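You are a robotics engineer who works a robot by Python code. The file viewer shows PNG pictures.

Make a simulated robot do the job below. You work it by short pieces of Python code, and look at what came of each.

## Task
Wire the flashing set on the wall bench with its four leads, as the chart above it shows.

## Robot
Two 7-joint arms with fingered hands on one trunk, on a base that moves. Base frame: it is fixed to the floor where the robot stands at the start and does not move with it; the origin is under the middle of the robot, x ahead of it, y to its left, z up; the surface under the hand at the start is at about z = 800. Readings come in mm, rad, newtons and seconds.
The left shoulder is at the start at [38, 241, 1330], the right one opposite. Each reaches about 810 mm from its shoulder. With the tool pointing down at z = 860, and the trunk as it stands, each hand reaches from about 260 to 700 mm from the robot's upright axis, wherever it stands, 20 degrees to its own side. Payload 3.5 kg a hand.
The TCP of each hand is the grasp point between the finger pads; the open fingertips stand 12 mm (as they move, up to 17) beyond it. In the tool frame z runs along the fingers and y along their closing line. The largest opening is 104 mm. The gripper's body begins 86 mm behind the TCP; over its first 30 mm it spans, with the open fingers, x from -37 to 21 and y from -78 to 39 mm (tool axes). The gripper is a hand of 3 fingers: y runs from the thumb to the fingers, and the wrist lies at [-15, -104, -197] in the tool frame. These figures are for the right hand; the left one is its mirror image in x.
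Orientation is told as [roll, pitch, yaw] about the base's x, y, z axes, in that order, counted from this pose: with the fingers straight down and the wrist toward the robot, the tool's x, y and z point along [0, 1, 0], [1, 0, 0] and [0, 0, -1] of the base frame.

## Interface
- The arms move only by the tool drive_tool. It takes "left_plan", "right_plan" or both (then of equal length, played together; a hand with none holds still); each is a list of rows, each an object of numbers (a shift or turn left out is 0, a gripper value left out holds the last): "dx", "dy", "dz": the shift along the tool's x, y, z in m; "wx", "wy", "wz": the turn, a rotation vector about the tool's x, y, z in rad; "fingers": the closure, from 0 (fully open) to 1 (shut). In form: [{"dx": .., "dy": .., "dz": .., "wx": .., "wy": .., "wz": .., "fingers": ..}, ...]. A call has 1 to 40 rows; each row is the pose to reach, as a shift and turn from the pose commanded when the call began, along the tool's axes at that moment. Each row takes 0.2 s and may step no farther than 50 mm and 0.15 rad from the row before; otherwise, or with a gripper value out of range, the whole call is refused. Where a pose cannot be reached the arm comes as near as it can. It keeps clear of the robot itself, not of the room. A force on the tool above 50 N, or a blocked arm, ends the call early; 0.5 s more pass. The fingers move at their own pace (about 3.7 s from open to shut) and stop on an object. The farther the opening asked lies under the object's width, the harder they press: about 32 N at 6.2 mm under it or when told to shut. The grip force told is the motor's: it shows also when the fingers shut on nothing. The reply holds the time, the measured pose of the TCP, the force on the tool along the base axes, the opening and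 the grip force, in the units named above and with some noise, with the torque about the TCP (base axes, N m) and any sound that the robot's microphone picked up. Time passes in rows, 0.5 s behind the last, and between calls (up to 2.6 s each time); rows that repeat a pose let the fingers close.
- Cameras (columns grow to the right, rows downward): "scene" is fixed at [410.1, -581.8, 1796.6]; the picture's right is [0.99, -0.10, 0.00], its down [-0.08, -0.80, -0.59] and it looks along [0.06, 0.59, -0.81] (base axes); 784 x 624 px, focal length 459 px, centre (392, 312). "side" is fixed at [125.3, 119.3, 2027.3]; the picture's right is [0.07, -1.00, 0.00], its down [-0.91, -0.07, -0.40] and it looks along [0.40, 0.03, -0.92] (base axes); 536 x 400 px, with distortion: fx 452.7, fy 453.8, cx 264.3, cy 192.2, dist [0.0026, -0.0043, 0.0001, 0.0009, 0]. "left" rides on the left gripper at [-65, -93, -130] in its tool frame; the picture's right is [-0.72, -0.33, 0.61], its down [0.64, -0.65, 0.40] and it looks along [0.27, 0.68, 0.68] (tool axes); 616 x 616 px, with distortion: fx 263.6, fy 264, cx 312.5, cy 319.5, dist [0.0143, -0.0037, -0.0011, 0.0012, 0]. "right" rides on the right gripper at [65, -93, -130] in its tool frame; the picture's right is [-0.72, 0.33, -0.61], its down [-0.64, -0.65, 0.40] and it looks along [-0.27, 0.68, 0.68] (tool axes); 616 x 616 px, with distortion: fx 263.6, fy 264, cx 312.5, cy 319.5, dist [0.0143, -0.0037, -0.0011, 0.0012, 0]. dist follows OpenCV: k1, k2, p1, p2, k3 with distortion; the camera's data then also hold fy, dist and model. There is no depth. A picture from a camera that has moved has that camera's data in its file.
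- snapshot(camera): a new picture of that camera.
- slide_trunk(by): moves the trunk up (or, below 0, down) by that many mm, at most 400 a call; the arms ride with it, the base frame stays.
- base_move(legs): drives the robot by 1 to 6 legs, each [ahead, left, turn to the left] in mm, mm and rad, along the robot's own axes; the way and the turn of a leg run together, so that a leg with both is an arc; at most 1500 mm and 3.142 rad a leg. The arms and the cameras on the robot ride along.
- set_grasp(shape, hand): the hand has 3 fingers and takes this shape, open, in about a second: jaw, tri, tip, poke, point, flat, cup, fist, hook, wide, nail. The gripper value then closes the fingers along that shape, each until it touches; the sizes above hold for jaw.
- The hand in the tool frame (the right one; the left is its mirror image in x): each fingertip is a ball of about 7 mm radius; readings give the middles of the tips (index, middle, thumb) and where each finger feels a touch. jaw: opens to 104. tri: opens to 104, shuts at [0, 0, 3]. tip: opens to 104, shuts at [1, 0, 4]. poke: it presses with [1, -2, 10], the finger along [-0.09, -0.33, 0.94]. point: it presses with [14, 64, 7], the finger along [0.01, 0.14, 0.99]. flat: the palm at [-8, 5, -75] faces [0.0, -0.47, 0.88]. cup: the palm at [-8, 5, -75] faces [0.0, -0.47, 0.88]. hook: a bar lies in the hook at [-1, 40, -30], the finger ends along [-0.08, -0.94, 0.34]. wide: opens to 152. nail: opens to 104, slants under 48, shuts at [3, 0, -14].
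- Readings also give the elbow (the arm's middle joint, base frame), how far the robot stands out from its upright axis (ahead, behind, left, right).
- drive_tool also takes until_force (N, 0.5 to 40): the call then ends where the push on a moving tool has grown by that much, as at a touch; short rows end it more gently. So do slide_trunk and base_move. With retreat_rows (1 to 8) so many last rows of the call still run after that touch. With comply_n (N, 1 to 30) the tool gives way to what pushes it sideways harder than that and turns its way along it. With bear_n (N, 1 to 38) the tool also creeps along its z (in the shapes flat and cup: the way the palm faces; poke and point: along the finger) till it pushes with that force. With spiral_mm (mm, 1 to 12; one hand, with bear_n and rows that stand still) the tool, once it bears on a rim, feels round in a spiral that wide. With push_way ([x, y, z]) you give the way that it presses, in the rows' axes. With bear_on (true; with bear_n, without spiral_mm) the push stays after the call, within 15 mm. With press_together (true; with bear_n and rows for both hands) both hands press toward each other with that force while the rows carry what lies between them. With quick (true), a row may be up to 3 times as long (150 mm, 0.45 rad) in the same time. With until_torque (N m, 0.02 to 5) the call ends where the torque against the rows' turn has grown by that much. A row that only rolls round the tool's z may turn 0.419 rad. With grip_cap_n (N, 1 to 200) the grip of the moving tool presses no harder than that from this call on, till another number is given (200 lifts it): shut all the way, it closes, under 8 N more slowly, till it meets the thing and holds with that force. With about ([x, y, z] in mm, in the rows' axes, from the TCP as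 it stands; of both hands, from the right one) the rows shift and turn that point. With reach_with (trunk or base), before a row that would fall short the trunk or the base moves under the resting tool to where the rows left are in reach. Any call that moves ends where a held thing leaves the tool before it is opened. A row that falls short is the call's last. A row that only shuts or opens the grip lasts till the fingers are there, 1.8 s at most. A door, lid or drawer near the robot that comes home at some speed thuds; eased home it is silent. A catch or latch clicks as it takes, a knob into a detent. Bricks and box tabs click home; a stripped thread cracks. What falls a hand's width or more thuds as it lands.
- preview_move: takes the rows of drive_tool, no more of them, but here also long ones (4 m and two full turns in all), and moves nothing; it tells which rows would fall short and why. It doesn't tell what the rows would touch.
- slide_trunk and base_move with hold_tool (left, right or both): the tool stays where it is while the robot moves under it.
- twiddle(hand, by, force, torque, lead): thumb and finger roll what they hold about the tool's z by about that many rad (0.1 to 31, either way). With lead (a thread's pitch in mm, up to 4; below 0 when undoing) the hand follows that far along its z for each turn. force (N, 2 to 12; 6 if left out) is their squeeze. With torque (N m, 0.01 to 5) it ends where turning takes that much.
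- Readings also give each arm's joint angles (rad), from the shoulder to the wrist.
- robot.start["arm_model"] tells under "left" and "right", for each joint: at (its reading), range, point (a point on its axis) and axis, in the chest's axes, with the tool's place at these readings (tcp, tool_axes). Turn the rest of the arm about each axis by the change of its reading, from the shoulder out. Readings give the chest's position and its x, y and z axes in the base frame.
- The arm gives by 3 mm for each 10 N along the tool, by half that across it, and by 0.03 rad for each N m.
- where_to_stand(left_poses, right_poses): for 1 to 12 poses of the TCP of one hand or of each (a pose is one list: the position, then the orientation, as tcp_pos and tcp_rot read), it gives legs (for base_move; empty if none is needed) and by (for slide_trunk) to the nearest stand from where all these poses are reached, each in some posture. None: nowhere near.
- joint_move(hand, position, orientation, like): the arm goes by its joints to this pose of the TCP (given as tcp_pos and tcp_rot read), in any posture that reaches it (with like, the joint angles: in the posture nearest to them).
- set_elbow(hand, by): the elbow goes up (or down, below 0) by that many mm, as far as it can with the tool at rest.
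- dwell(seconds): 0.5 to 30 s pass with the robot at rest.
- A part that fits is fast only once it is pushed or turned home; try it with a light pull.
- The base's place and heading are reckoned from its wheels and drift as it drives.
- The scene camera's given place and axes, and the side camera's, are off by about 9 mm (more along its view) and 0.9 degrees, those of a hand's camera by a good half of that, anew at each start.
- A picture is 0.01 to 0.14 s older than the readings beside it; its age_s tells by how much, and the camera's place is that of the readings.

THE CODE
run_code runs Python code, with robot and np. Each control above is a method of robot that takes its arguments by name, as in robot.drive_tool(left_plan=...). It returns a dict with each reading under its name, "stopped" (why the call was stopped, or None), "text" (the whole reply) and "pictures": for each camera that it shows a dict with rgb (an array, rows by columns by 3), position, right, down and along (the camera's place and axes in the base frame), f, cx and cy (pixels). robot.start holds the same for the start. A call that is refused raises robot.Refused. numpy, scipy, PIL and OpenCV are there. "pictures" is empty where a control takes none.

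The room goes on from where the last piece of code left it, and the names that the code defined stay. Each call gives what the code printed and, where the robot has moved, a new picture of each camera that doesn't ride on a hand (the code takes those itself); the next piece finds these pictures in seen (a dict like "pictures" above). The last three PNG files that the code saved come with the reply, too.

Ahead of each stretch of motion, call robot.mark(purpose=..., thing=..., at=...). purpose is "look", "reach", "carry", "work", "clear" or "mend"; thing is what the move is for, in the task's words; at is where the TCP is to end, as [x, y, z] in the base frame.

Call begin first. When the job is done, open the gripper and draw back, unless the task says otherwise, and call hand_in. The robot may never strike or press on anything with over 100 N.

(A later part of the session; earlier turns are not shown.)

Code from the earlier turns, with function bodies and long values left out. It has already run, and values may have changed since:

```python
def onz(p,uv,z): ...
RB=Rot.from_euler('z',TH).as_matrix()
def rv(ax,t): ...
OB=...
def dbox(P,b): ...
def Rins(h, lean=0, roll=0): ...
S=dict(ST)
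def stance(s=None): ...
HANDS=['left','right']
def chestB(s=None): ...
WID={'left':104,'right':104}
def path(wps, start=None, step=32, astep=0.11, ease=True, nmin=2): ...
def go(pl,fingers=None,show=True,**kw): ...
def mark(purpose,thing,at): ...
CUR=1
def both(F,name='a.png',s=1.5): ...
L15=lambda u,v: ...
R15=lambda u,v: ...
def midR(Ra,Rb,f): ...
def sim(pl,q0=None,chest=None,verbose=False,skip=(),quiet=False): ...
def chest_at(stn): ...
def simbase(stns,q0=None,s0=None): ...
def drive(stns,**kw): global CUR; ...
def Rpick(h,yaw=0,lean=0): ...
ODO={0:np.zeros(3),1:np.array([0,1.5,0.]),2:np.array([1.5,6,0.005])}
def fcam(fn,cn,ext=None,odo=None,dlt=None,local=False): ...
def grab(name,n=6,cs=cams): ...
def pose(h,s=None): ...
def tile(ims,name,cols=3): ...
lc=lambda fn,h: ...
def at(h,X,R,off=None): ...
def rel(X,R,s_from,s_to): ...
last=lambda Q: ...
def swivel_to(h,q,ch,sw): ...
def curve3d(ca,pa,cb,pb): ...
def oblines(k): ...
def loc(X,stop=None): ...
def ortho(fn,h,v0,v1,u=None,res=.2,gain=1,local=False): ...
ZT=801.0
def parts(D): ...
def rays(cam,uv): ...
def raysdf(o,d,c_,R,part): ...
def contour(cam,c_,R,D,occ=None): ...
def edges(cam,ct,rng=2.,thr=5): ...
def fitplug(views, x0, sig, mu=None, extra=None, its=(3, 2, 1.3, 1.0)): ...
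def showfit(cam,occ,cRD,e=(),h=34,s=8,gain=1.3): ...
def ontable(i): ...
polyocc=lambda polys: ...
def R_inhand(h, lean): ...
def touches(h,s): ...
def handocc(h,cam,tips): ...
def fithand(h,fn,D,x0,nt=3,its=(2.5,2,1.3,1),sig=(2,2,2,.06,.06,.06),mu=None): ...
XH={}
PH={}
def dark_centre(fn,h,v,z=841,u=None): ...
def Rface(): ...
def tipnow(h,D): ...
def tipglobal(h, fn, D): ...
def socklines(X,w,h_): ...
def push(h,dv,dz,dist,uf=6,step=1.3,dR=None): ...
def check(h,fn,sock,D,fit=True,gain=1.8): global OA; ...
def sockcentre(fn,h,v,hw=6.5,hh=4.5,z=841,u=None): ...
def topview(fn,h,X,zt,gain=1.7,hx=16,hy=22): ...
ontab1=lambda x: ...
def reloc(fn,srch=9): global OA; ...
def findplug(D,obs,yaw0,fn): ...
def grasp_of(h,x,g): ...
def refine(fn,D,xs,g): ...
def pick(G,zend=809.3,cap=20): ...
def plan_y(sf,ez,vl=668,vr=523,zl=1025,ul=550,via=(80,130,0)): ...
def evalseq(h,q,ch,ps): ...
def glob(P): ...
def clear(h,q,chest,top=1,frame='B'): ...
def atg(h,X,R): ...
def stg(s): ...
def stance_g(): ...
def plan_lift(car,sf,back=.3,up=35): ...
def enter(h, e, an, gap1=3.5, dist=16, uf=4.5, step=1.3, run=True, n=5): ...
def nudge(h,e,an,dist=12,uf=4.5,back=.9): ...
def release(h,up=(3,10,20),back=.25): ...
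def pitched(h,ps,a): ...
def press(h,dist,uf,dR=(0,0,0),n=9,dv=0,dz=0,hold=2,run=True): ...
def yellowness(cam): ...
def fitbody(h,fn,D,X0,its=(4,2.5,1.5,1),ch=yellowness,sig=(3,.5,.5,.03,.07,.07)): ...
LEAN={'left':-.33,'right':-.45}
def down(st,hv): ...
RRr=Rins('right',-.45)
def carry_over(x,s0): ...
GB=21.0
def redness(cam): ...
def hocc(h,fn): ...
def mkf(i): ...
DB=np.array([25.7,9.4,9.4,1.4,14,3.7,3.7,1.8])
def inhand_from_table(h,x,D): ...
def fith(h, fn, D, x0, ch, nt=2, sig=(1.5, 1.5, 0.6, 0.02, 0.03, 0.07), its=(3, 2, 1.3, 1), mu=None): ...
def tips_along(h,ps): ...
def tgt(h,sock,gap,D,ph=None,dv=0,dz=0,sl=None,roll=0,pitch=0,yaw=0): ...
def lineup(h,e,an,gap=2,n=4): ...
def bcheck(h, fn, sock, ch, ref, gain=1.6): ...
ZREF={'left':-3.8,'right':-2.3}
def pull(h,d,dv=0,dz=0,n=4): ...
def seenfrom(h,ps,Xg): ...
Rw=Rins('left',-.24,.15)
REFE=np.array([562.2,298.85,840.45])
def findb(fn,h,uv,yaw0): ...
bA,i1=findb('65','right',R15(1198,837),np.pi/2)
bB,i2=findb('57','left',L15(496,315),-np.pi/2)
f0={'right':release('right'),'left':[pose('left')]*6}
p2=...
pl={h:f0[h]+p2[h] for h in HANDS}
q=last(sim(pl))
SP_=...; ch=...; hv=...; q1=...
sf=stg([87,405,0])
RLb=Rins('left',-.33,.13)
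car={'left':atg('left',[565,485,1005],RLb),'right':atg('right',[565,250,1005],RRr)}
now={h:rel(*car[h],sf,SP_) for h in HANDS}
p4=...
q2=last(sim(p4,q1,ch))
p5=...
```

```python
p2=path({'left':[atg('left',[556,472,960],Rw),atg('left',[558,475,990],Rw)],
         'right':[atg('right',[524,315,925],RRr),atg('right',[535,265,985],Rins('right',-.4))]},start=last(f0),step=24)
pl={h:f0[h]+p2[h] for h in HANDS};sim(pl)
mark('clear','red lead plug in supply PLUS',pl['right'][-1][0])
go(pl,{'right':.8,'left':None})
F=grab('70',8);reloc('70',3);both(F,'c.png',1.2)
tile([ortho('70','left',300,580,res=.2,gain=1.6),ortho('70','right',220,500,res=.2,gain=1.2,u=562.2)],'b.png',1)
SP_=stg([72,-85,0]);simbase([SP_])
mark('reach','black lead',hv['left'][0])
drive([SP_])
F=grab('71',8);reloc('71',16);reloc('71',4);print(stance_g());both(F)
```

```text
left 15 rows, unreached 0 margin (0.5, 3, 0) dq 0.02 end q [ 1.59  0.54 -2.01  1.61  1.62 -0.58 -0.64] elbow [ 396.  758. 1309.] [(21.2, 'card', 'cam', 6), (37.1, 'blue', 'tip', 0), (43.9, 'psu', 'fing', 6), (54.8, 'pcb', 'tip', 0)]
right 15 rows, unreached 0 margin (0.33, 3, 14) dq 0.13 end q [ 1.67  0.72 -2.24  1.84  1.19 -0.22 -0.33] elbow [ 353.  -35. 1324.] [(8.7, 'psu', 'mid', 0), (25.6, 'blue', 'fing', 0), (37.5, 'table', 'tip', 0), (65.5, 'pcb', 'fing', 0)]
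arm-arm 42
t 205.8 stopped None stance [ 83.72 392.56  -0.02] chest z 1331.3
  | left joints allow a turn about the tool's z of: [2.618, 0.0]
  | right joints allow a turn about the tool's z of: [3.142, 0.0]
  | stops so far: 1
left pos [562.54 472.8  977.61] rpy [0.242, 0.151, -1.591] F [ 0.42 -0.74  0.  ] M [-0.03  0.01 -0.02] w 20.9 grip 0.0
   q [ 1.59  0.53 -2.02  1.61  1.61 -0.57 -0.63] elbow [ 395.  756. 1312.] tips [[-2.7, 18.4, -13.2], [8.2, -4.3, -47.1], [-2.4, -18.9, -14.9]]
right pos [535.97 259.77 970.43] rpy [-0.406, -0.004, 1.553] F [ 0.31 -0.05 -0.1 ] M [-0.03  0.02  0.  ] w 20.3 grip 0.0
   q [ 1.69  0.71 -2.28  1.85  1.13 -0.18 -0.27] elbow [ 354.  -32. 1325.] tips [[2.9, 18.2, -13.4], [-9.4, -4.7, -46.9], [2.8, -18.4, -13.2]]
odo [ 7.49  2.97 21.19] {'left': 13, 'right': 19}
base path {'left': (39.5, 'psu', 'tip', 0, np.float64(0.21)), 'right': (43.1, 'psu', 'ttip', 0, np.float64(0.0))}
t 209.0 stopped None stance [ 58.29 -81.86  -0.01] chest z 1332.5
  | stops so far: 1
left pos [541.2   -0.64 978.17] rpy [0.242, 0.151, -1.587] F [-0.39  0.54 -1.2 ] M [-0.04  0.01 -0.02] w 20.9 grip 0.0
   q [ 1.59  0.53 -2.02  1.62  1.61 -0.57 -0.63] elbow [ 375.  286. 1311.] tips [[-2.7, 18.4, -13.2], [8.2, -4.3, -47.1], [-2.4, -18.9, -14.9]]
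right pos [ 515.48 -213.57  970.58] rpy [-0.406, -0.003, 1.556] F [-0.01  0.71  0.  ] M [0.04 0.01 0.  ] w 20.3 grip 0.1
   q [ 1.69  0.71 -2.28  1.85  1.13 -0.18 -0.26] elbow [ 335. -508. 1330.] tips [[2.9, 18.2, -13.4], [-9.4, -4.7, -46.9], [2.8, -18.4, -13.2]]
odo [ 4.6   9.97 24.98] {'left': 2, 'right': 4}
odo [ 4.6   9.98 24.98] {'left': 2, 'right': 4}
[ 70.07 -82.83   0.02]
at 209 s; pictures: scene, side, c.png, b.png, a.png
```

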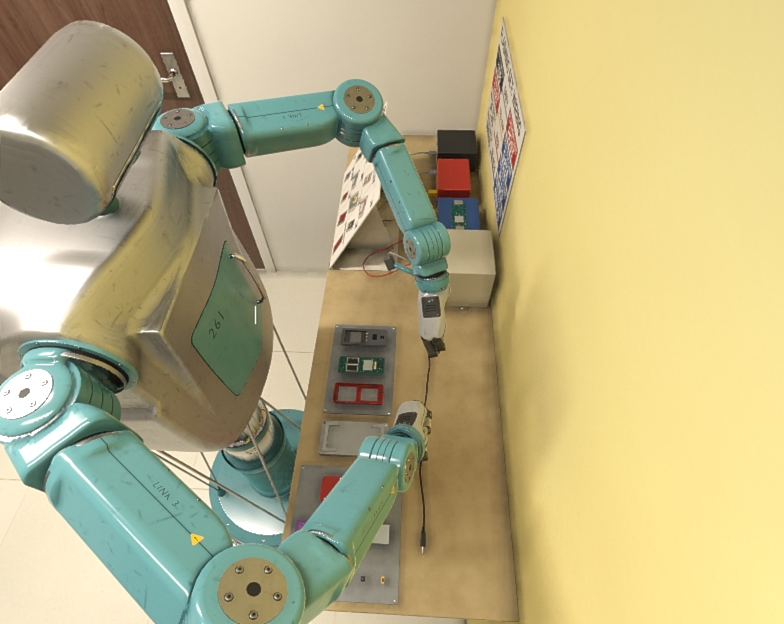

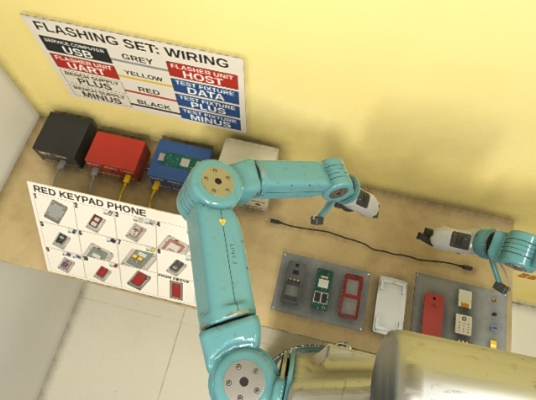

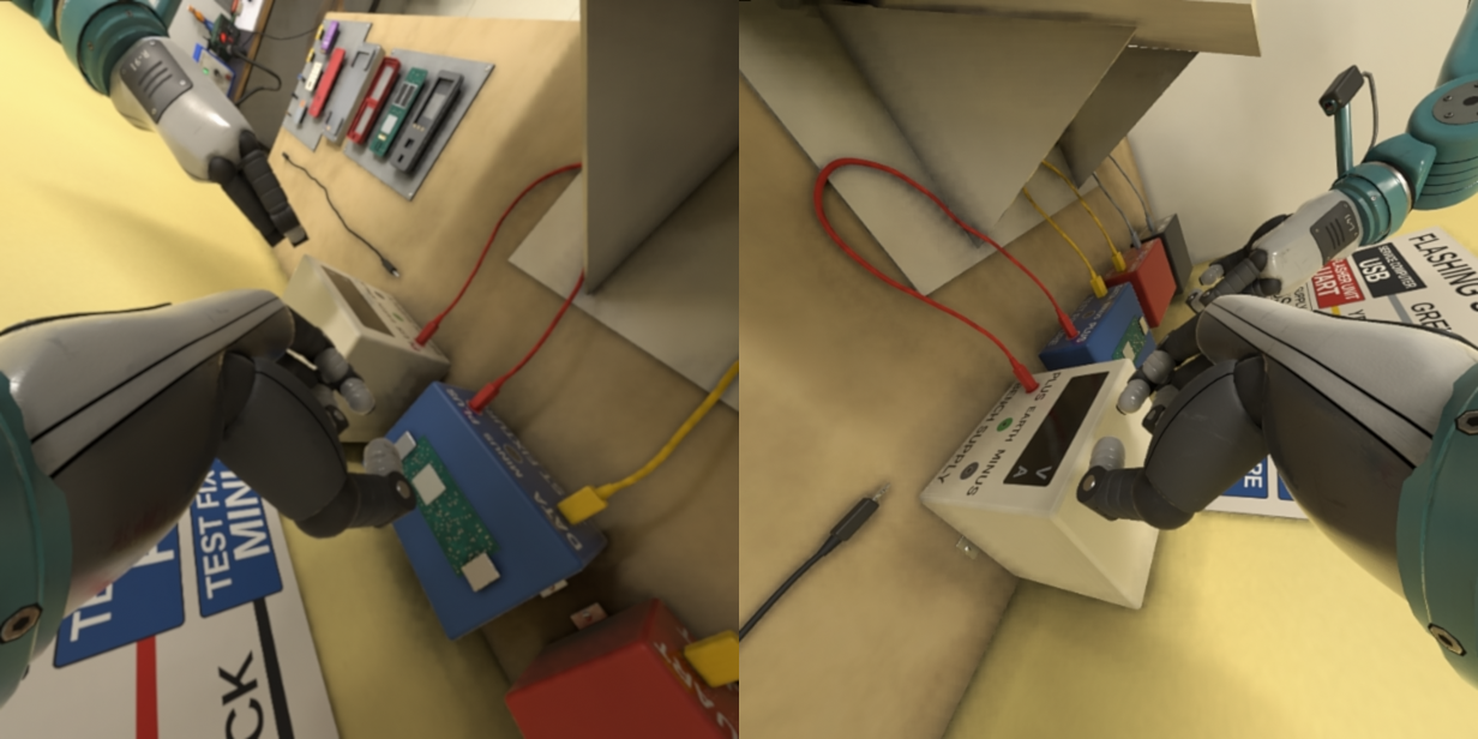

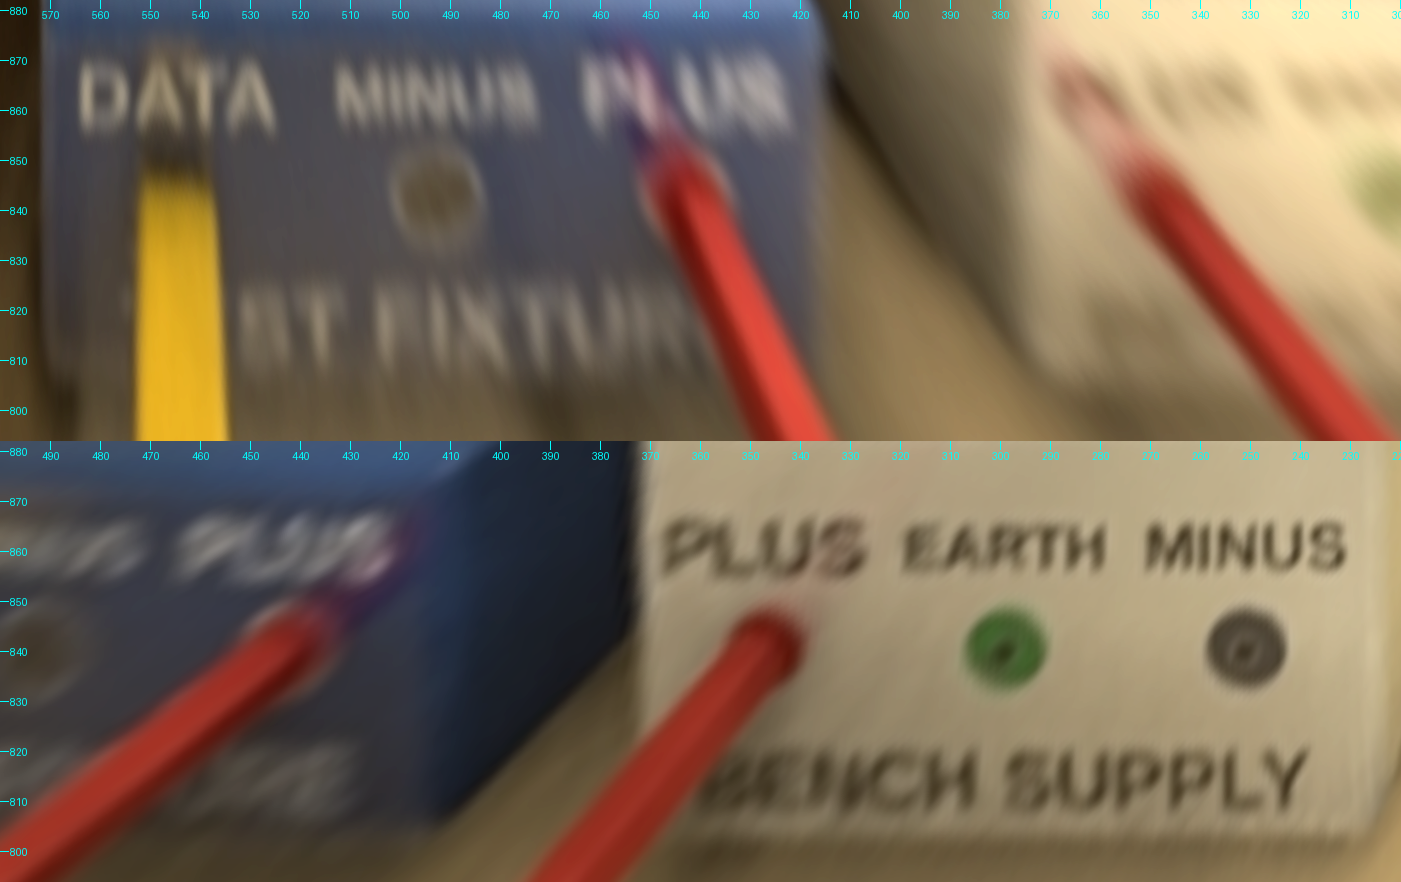

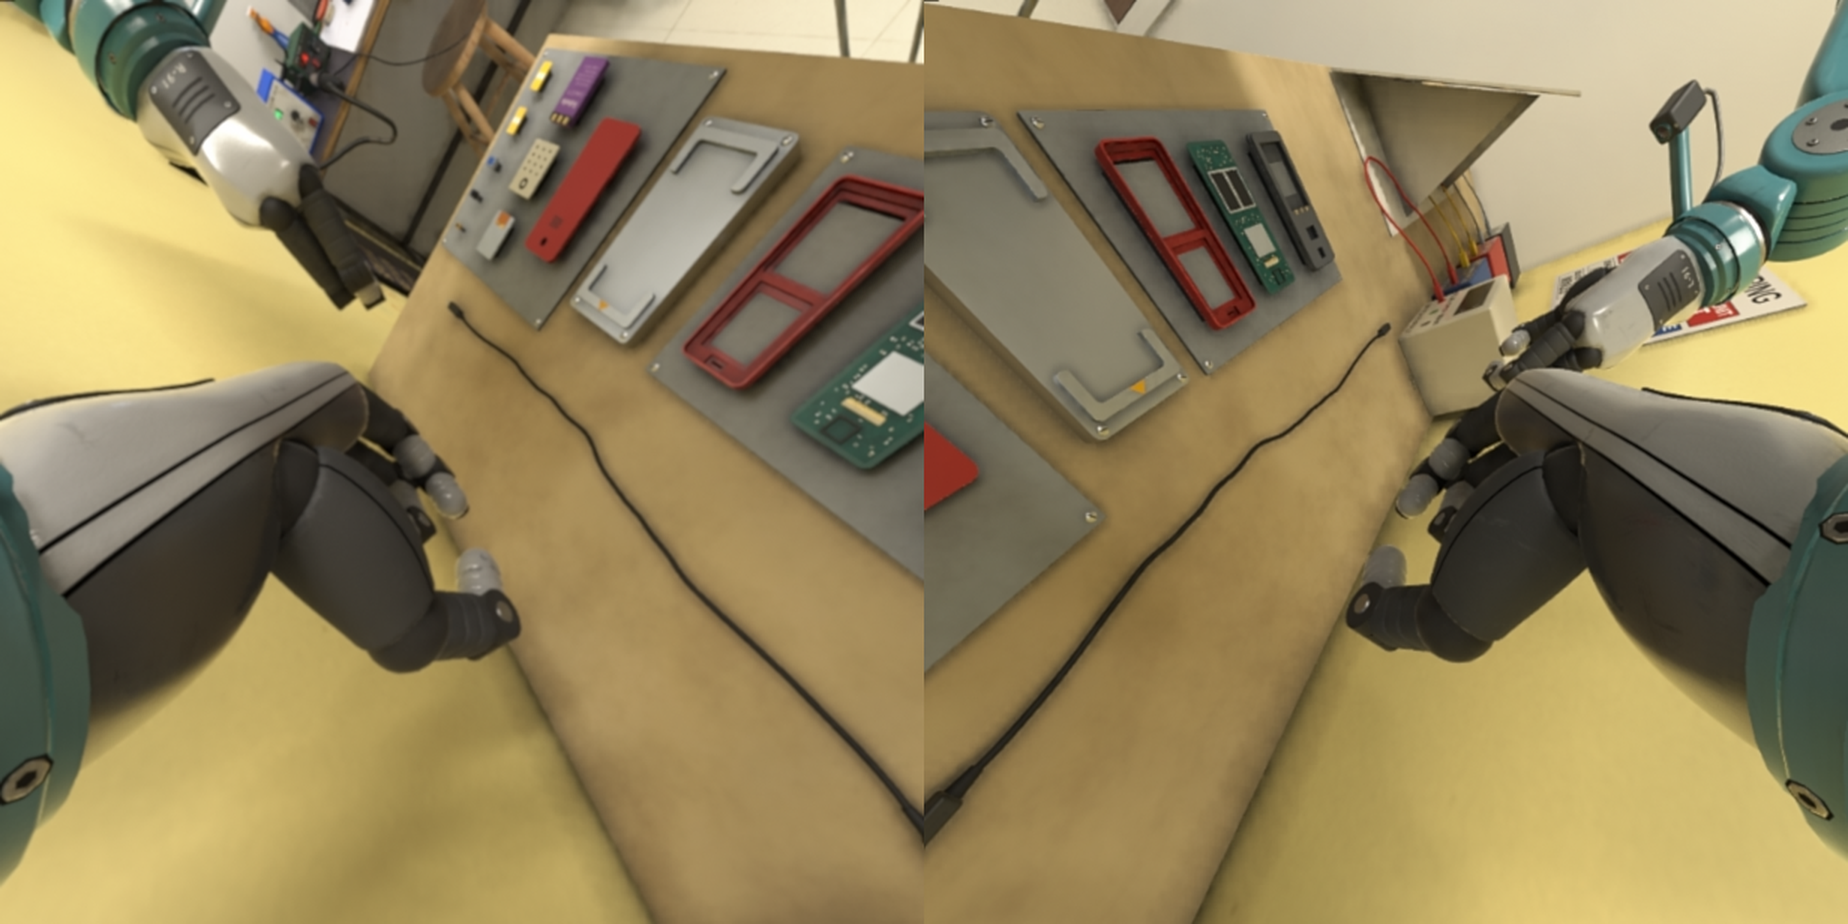

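```python
xa=np.r_[loc([bA[0],bA[1],0])[:2],bA[2]-ODO[CUR][2]];xb=np.r_[loc([bB[0],bB[1],0])[:2],bB[2]-ODO[CUR][2]];print(xa,xb)
xa2,i1=findplug(DB,{'right':R15(1384,329)},xa[2],'71');xb2,i2=findplug(DB,{'left':L15(456,311)},xb[2],'71')
rb=onz(lc('71','right'),R15(953,796),806);print(rb)
xa=xa*.7+xa2*.3;xa[2]=bA[2]-ODO[CUR][2];xb=np.array([rb[0],rb[1]-25.7,-np.pi/2])
xs={'left':xa,'right':xb};G={h:grasp_of(h,x,GB) for h,x in xs.items()}
hv={h:at(h,G[h][0]+[1,0,830],G[h][1]) for h in HANDS}
pl=down({h:pose(h) for h in HANDS},hv);sim(pl)
if np.linalg.norm(xa2[:2]-xa[:2])<6 and np.linalg.norm(xb2[:2]-xb[:2])<6:
    mark('reach','black lead',at('left',G['left'][0]+[0,0,809],G['left'][1])[0])
    go(pl)
    F=grab('72',10);Dbb=DB.copy();Dbb[4:]=[.3,1,1,.1];ims=[]
    for h in HANDS:
        fun=lambda x:(np.array([x[0],x[1],ZT+4.7]),rv([0,0,1],x[2]),Dbb);cam=lc('72',h);oc=hocc(h,'72')
        x,sd_,E=fitplug([(cam,oc,fun)],xs[h],[2,2,.03],its=(4,3,2,1.3));print(h,x*[1,1,57.3],x-xs[h],sd_);xs[h]=x;ims.append(showfit(cam,oc,fun(x),E[0][3],45,7,1.4))
    tile(ims,'a.png')
```

```text
[532.47 196.26   1.54] [ 514.   -370.     -1.56]
[531.74 195.64  88.2 ] [0.78 1.6  0.06]
[ 514.29 -370.79  -89.62] [0.53 1.13 0.04]
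[ 514.67 -345.71  806.  ]
left 17 rows, unreached 0 margin (0.47, 3, 2) dq 0.23 end q [ 0.99  0.68 -1.79  1.52  0.18 -1.07  1.4 ] elbow [ 302.  321. 1177.] [(22.8, 'table', 'ttip', 16), (23.3, 'psu', 'mid2', 16), (51.2, 'card', 'fore', 16), (112.9, 'wall', 'fing', 16)]
right 17 rows, unreached 0 margin (0.38, 3, 0) dq 0.15 end q [ 0.81  0.64 -1.56  1.52  0.06 -1.24  1.22] elbow [ 270. -483. 1143.] [(22.9, 'table', 'ttip', 16), (117.1, 'wall', 'fing', 16), (384.8, 'psu', 'fing', 0), (508.0, 'card', 'fing', 0)]
arm-arm 112
t 212.8 stopped None stance [ 58.24 -82.17  -0.01] chest z 1331.4
  | left joints allow a turn about the tool's z of: [0.873, -1.745]
  | right joints allow a turn about the tool's z of: [1.571, -2.094]
  | stops so far: 1
left pos [533.33 182.43 815.78] rpy [0.333, 0.0, -0.03] F [-0.36  0.35  0.3 ] M [-0.02 -0.03  0.  ] w 20.9 grip 0.1
   q [ 0.98  0.68 -1.77  1.52  0.18 -1.07  1.39] elbow [ 301.  322. 1175.] tips [[-2.7, 18.4, -13.2], [8.2, -4.3, -47.1], [-2.4, -18.9, -14.9]]
right pos [ 516.43 -357.76  819.52] rpy [-0.449, 0.0, 0.001] F [0.39 0.06 0.4 ] M [0.   0.   0.02] w 20.3 grip 0.1
   q [ 0.83  0.64 -1.58  1.53  0.07 -1.24  1.24] elbow [ 274. -479. 1145.] tips [[2.9, 18.2, -13.4], [-9.4, -4.7, -46.9], [2.8, -18.4, -13.2]]
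left [531.61 196.9   87.89] [-0.64  0.83 -0.  ] [0.44 0.28 0.02]
right [ 516.12 -370.92  -91.73] [ 1.45  0.49 -0.03] [0.23 0.29 0.01]
at 213 s; pictures: scene, side, a.png
```

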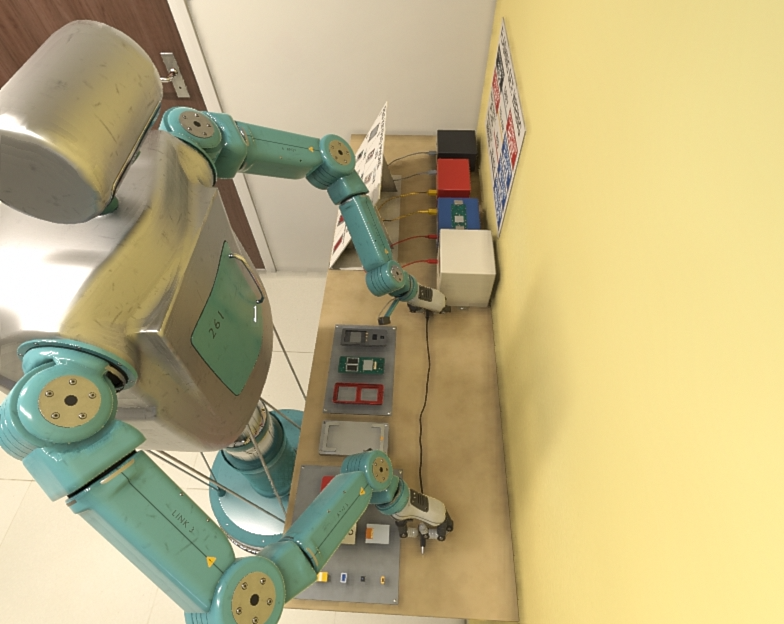

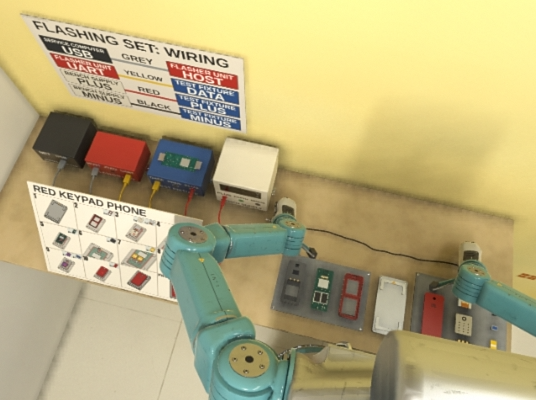

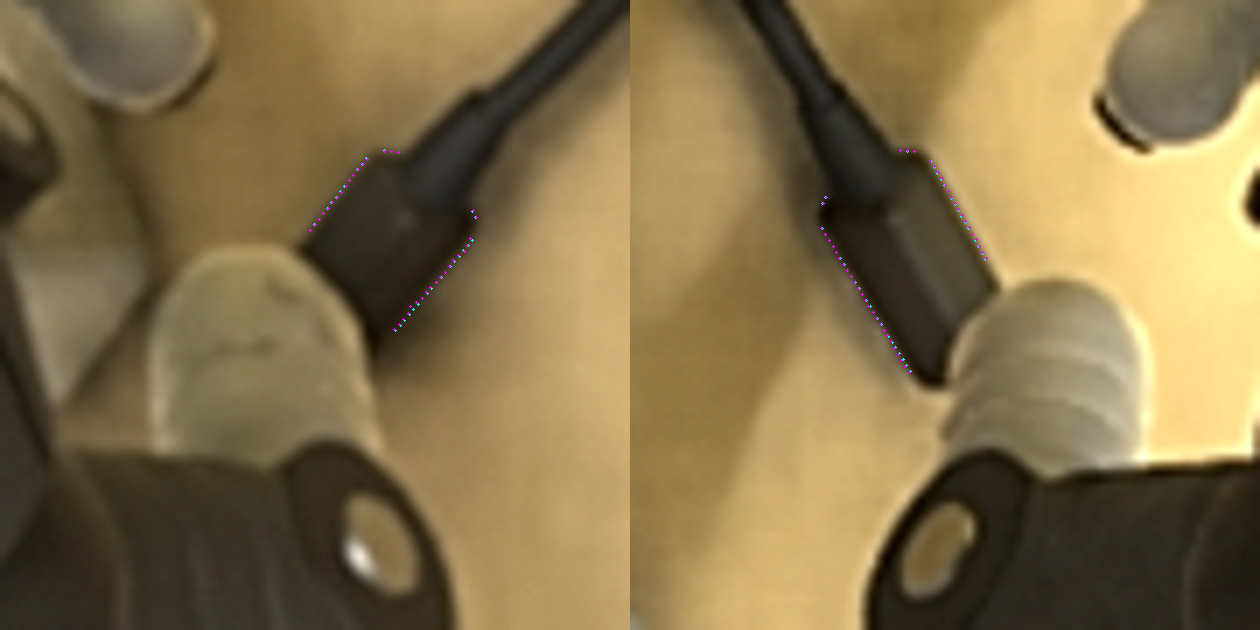

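```python
G={h:grasp_of(h,xs[h],GB) for h in HANDS};G={h:(G[h][0]+[1,0,0],G[h][1]) for h in HANDS}
pick(G,809.1,22)
F=grab('73',12);ims=[];X0={};same=lambda cam:cam
def bright(cam):
    q=dict(cam);q['rgb']=np.sqrt(np.clip(cam['rgb'].astype(float),0,255))*24;return q
for h in HANDS:
    X0[h]=inhand_from_table(h,xs[h],DB);print(X0[h])
    XH[h],PH[h],im=fith(h,'73',DB,X0[h],same,nt=1,sig=(1.5,1.5,1.5,.03,.05,.07));ims.append(im)
tile(ims,'a.png')
```

```text
None {'left': array([ -0.33,  -0.27, 809.97]), 'right': array([ -0.29,  -0.44, 808.12])} {'left': None, 'right': [[6.0, 12.9, -7.3], None, [8.8, -13.4, -8.0]]}
t 217.4 stopped None stance [ 58.22 -82.07  -0.01] chest z 1331.4
  | left_mean force: [0.06, -0.1, 0.07]
  | left_touch: [[-1.9, 2.8, -11.1], -, [-0.7, -6.8, -12.2]]
  | right_mean force: [0.04, 0.16, 3.39]
  | right_touch: [[1.8, 3.9, -8.9], -, [-0.5, -6.6, -10.2]]
  | left joints allow a turn about the tool's z of: [0.873, -1.571]
  | right joints allow a turn about the tool's z of: [1.396, -1.047]
  | stops so far: 1
left pos [532.17 183.54 795.75] rpy [0.324, -0.0, -0.042] F [-0.3  -0.66 -0.4 ] M [ 0.03  0.   -0.02] w 5.5 grip 10.1
   q [ 0.94  0.65 -1.77  1.45  0.14 -1.01  1.41] elbow [ 298.  317. 1164.] tips [[-4.2, 9.5, -14.0], [8.0, -3.9, -56.7], [-2.2, -11.5, -16.7]]
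right pos [ 516.82 -357.36  796.15] rpy [-0.446, -0.0, -0.031] F [-0.75  0.28  3.7 ] M [0.02 0.01 0.04] w 5.2 grip 22.1
   q [ 0.79  0.59 -1.57  1.43  0.05 -1.2   1.27] elbow [ 274. -468. 1135.] tips [[4.4, 8.4, -13.6], [-8.9, -3.9, -55.7], [1.6, -12.2, -16.0]]
{'left': array([  0.04,   0.64, 809.02]), 'right': array([ -0.67,   1.12, 808.46])}
[15.8  -1.11 -5.19  0.    0.    0.  ]
left 73 front [15.45 -1.68 -4.36] rpy [0.16 0.38 1.49] +- [0.29 0.46 0.47] [1.59 0.97 1.17] tip [28.66 -2.04  0.27] ymid -1.13 34
[-16.37  -0.27  -2.76   0.     0.     0.  ]
right 73 front [-15.5   -1.89  -2.41] rpy [ 0.02 -1.01 -1.27] +- [0.32 0.53 0.49] [1.57 0.9  1.37] tip [-28.21  -2.2    3.45] ymid -1.52 31
at 217 s; pictures: scene, side, a.png
```

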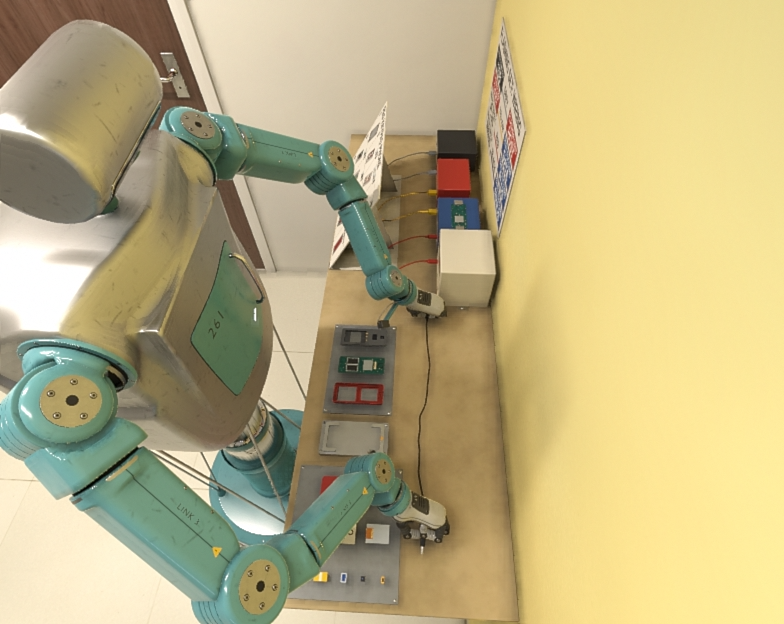

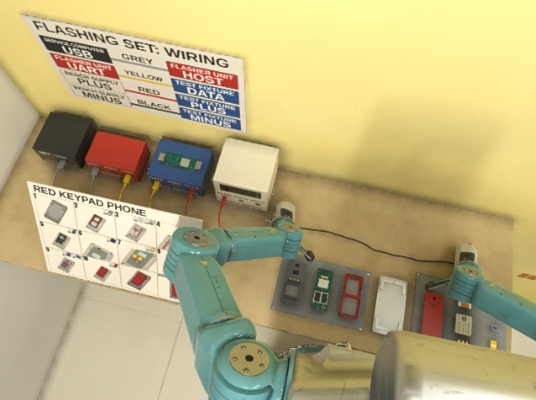

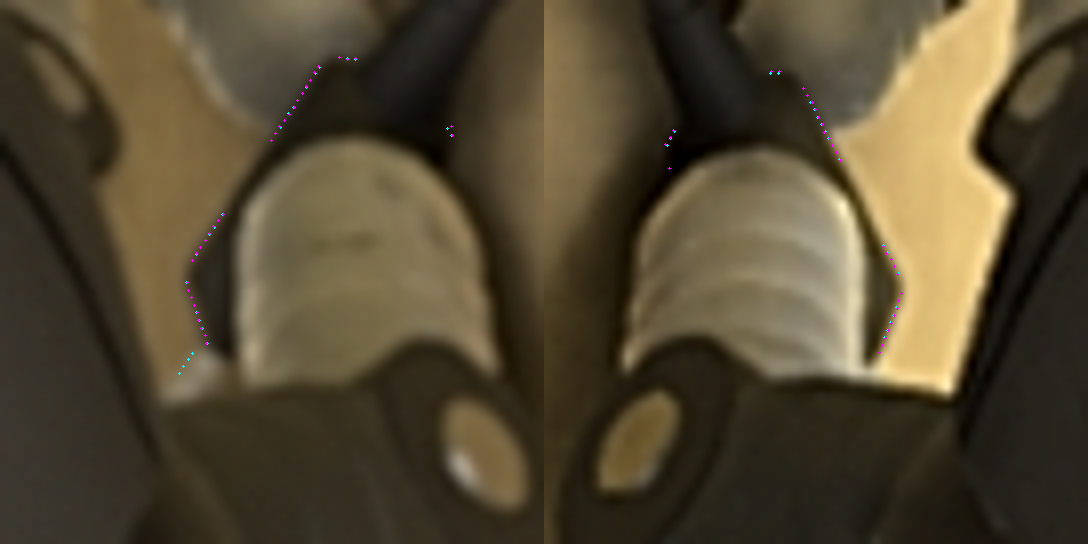

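```python
ZREF={'left':-4.5,'right':-2.5}
SF=np.array([87,395,0.])
car={'left':at('left',[583,470,1005],RLb),'right':at('right',[583,250,1005],RRr)}
pl=plan_lift(car,SF,back=0);q=last(sim(pl));simbase([stg(SF)],q)
print([np.round(dbox(glob(p+R@(PH['left'][0]+PH['left'][1][:,0]*14))[None],OB['psu'])[0]) for p,R in pl['left'][:10]])
mark('carry','black lead',pl['left'][-1][0])
go(pl)
F=grab('74',10);reloc('74',4);ims=[]
for h in HANDS:
    XH[h],PH[h],im=fith(h,'74',DB,XH[h],same,nt=1);ims.append(im)
tile(ims,'b.png');both(F)
```

```text
span [487, 487, 481, 467, 450, 433, 416, 399, 383, 368, 352, 337, 322, 307, 293, 279, 264, 250, 236, 226, 222]
left 21 rows, unreached 0 margin (0.44, 3, 18) dq 0.22 end q [ 1.66  0.5  -2.09  1.61  1.58 -0.48 -0.59] elbow [ 379.  276. 1328.] [(5.8, 'table', 'ttip', 0), (21.9, 'psu', 'mid2', 0), (48.0, 'card', 'fore', 0), (118.9, 'wall', 'fing', 4)]
right 21 rows, unreached 0 margin (0.37, 3, 19) dq 0.33 end q [ 1.65  0.75 -2.14  1.71  1.72 -0.26 -0.93] elbow [ 329. -513. 1323.] [(5.3, 'table', 'ttip', 0), (120.8, 'wall', 'fing', 4), (405.3, 'psu', 'fing', 20), (535.4, 'card', 'fing', 20)]
arm-arm 124
base path {'left': (54.6, 'psu', 'tip', 0, np.float64(0.5)), 'right': (55.9, 'psu', 'tip', 0, np.float64(0.96))}
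[np.float64(27.0), np.float64(27.0), np.float64(26.0), np.float64(26.0), np.float64(31.0), np.float64(39.0), np.float64(50.0), np.float64(61.0), np.float64(74.0), np.float64(86.0)]
t 222.1 stopped None stance [ 58.24 -82.17  -0.01] chest z 1329.6
  | left_touch: [[-1.7, 2.8, -10.3], -, [0.7, -6.9, -11.1]]
  | right_touch: [[0.8, 3.1, -9.6], -, [1.0, -6.9, -11.3]]
  | left joints allow a turn about the tool's z of: [2.618, 0.0]
  | right joints allow a turn about the tool's z of: [0.0, -3.491]
  | stops so far: 1
left pos [561.77  -9.6  991.39] rpy [0.33, 0.131, -1.578] F [-0.24  0.87  0.1 ] M [ 0.01 -0.03 -0.01] w 5.5 grip 9.6
   q [ 1.67  0.5  -2.09  1.61  1.58 -0.47 -0.58] elbow [ 377.  275. 1327.] tips [[-2.8, 9.3, -13.9], [9.5, -1.3, -59.1], [-2.6, -12.1, -16.4]]
right pos [ 561.78 -230.75  990.97] rpy [-0.449, 0.009, 1.559] F [0.43 0.47 0.2 ] M [-0.01  0.01 -0.03] w 5.0 grip 9.9
   q [ 1.66  0.74 -2.15  1.72  1.69 -0.27 -0.89] elbow [ 330. -513. 1322.] tips [[3.5, 7.6, -13.2], [-8.6, -1.5, -58.5], [1.6, -12.2, -16.0]]
odo [ 4.39  8.9  24.28] {'left': 3, 'right': 5}
left 74 front [16.1  -0.75 -4.49] rpy [ 0.22 -0.61 -1.9 ] +- [0.26 0.35 0.37] [1.09 0.81 0.91] tip [29.39 -0.29 -0.1 ] ymid -1.42 47
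right 74 front [-15.12  -1.99  -2.66] rpy [-0.14 -1.55 -0.33] +- [0.27 0.44 0.37] [1.1  0.74 1.22] tip [-27.88  -2.07   3.09] ymid -1.97 30
at 222 s; pictures: scene, side, b.png, a.png
```

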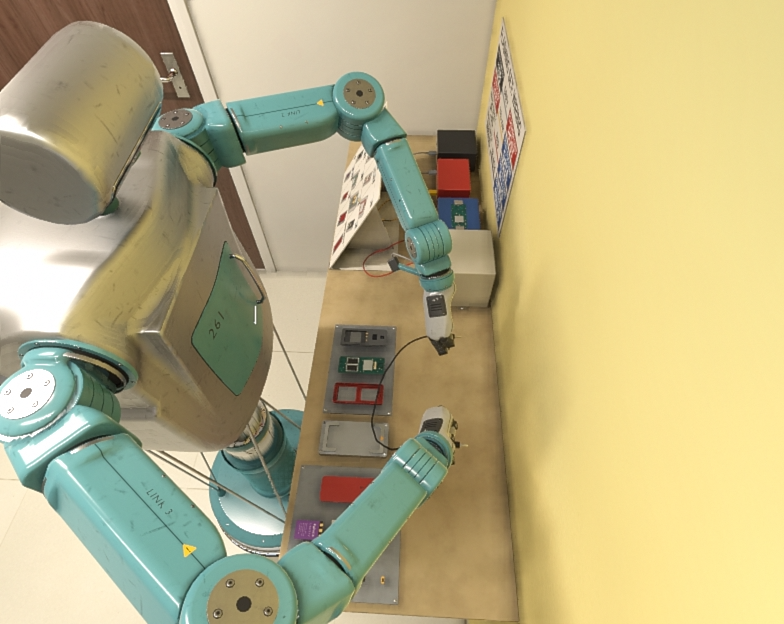

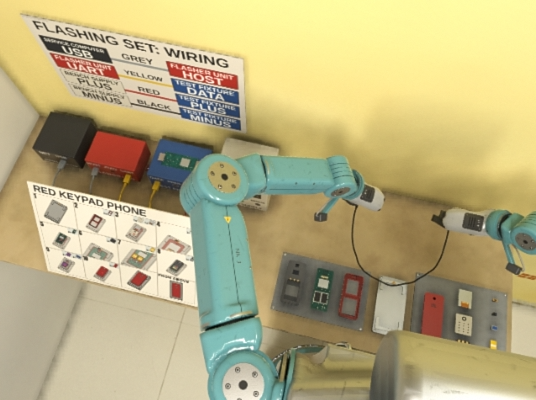

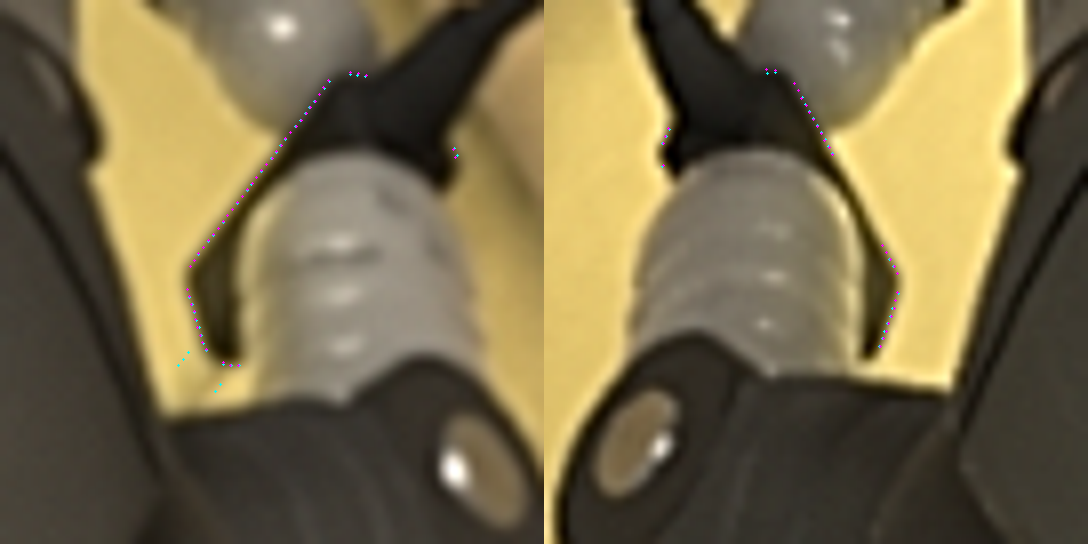

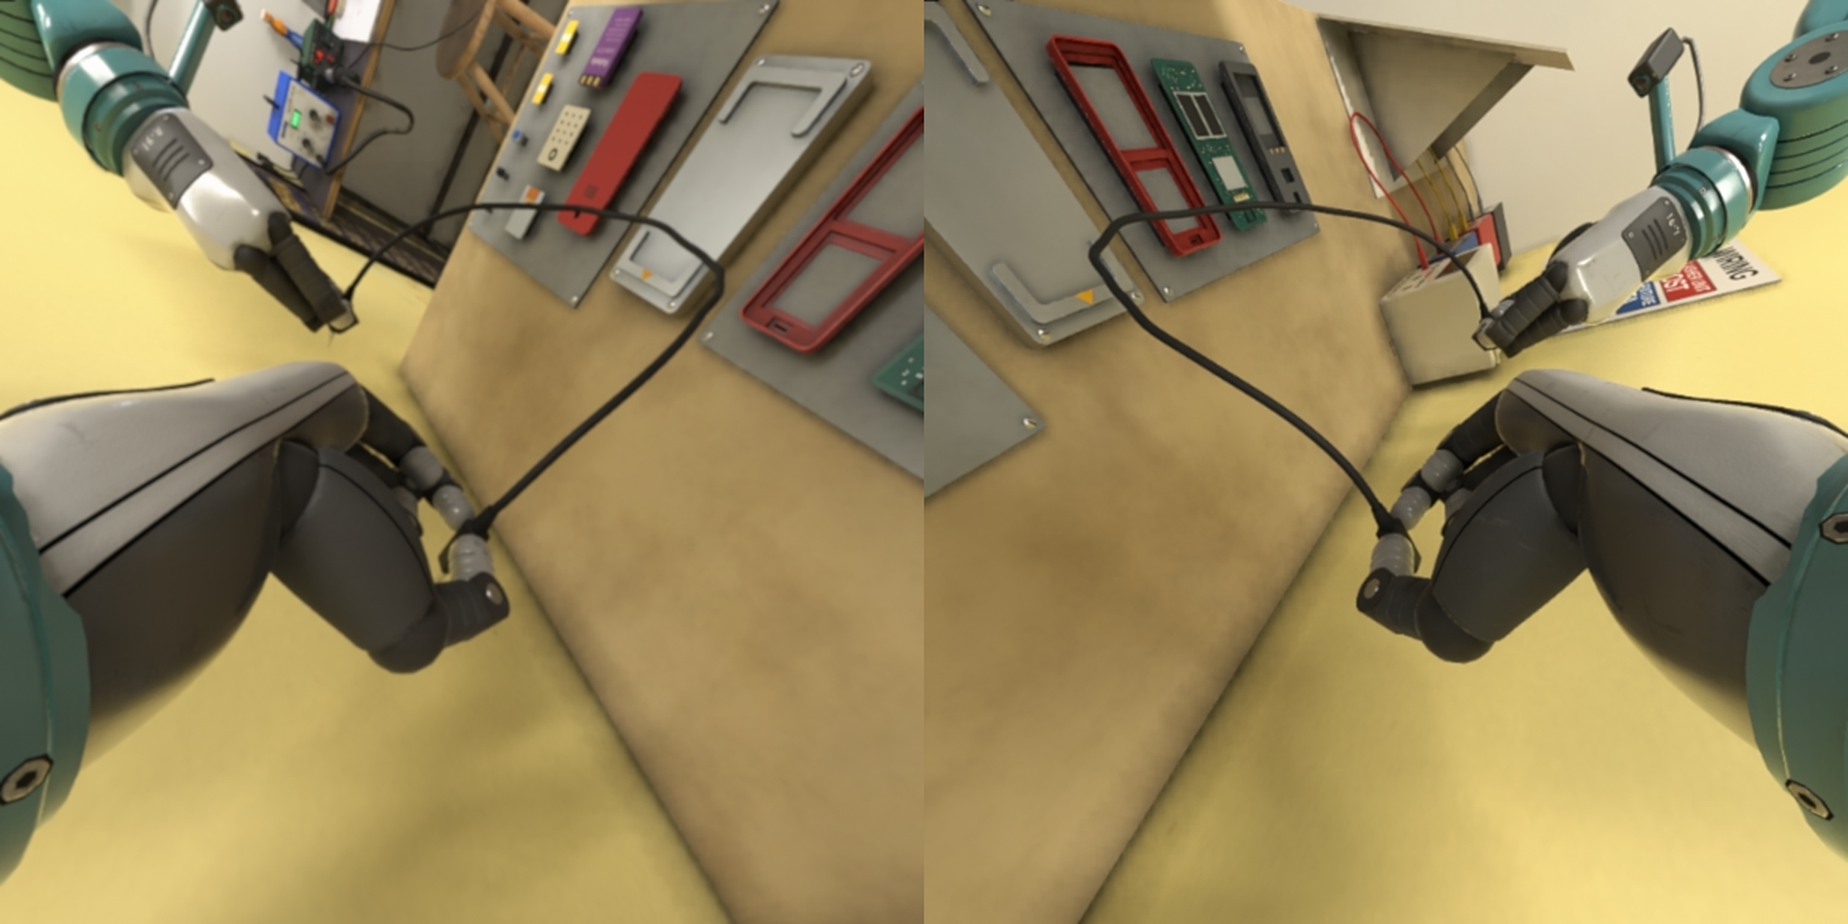

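```python
drive([stg(SF)])
F=grab('75',10);reloc('75',16);reloc('75',4);print(stance_g());both(F)
ims=[]
for h in HANDS:
    XH[h],PH[h],im=fith(h,'75',DB,XH[h],same,nt=2,mu=np.r_[XH[h][:2],ZREF[h],0,0,0]);ims.append(im)
tile(ims,'b.png')
```

```text
t 225.4 stopped None stance [ 93.75 399.44  -0.02] chest z 1330.6
  | left_touch: [[-1.0, 3.3, -10.3], -, [0.0, -7.1, -12.3]]
  | right_touch: [[3.2, 3.0, -12.7], -, [1.7, -7.1, -12.6]]
  | stops so far: 1
left pos [595.84 465.05 991.33] rpy [0.33, 0.13, -1.593] F [ 1.61 -0.55  0.1 ] M [-0.01 -0.03  0.02] w 5.5 grip 10.4
   q [ 1.67  0.5  -2.09  1.62  1.57 -0.47 -0.58] elbow [ 419.  754. 1329.] tips [[-2.8, 9.3, -13.9], [9.5, -1.3, -59.1], [-2.6, -12.1, -16.4]]
right pos [591.89 242.77 990.56] rpy [-0.449, 0.009, 1.544] F [-0.1  -0.02 -0.2 ] M [-0.01 -0.03 -0.01] w 5.0 grip 10.4
   q [ 1.66  0.74 -2.15  1.72  1.68 -0.27 -0.89] elbow [ 358.  -37. 1325.] tips [[4.6, 7.4, -13.0], [-8.6, -1.5, -58.5], [3.1, -13.2, -15.2]]
odo [ 3.17  2.35 23.48] {'left': 6, 'right': 20}
odo [ 3.17  2.35 23.48] {'left': 6, 'right': 20}
[ 92.35 392.2   -0.  ]
left 75 front [16.11 -0.81 -4.53] rpy [ 0.18 -0.35 -2.02] +- [0.27 0.39 0.39] [1.11 0.86 1.07] tip [29.37 -0.32 -0.08] ymid -1.54 39
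right 75 front [-13.7   -2.08  -2.44] rpy [-0.16 -0.58  0.04] +- [0.26 0.44 0.37] [1.1  0.72 1.19] tip [-26.37  -2.07   3.52] ymid -2.14 32
at 226 s; pictures: scene, side, a.png, b.png
```

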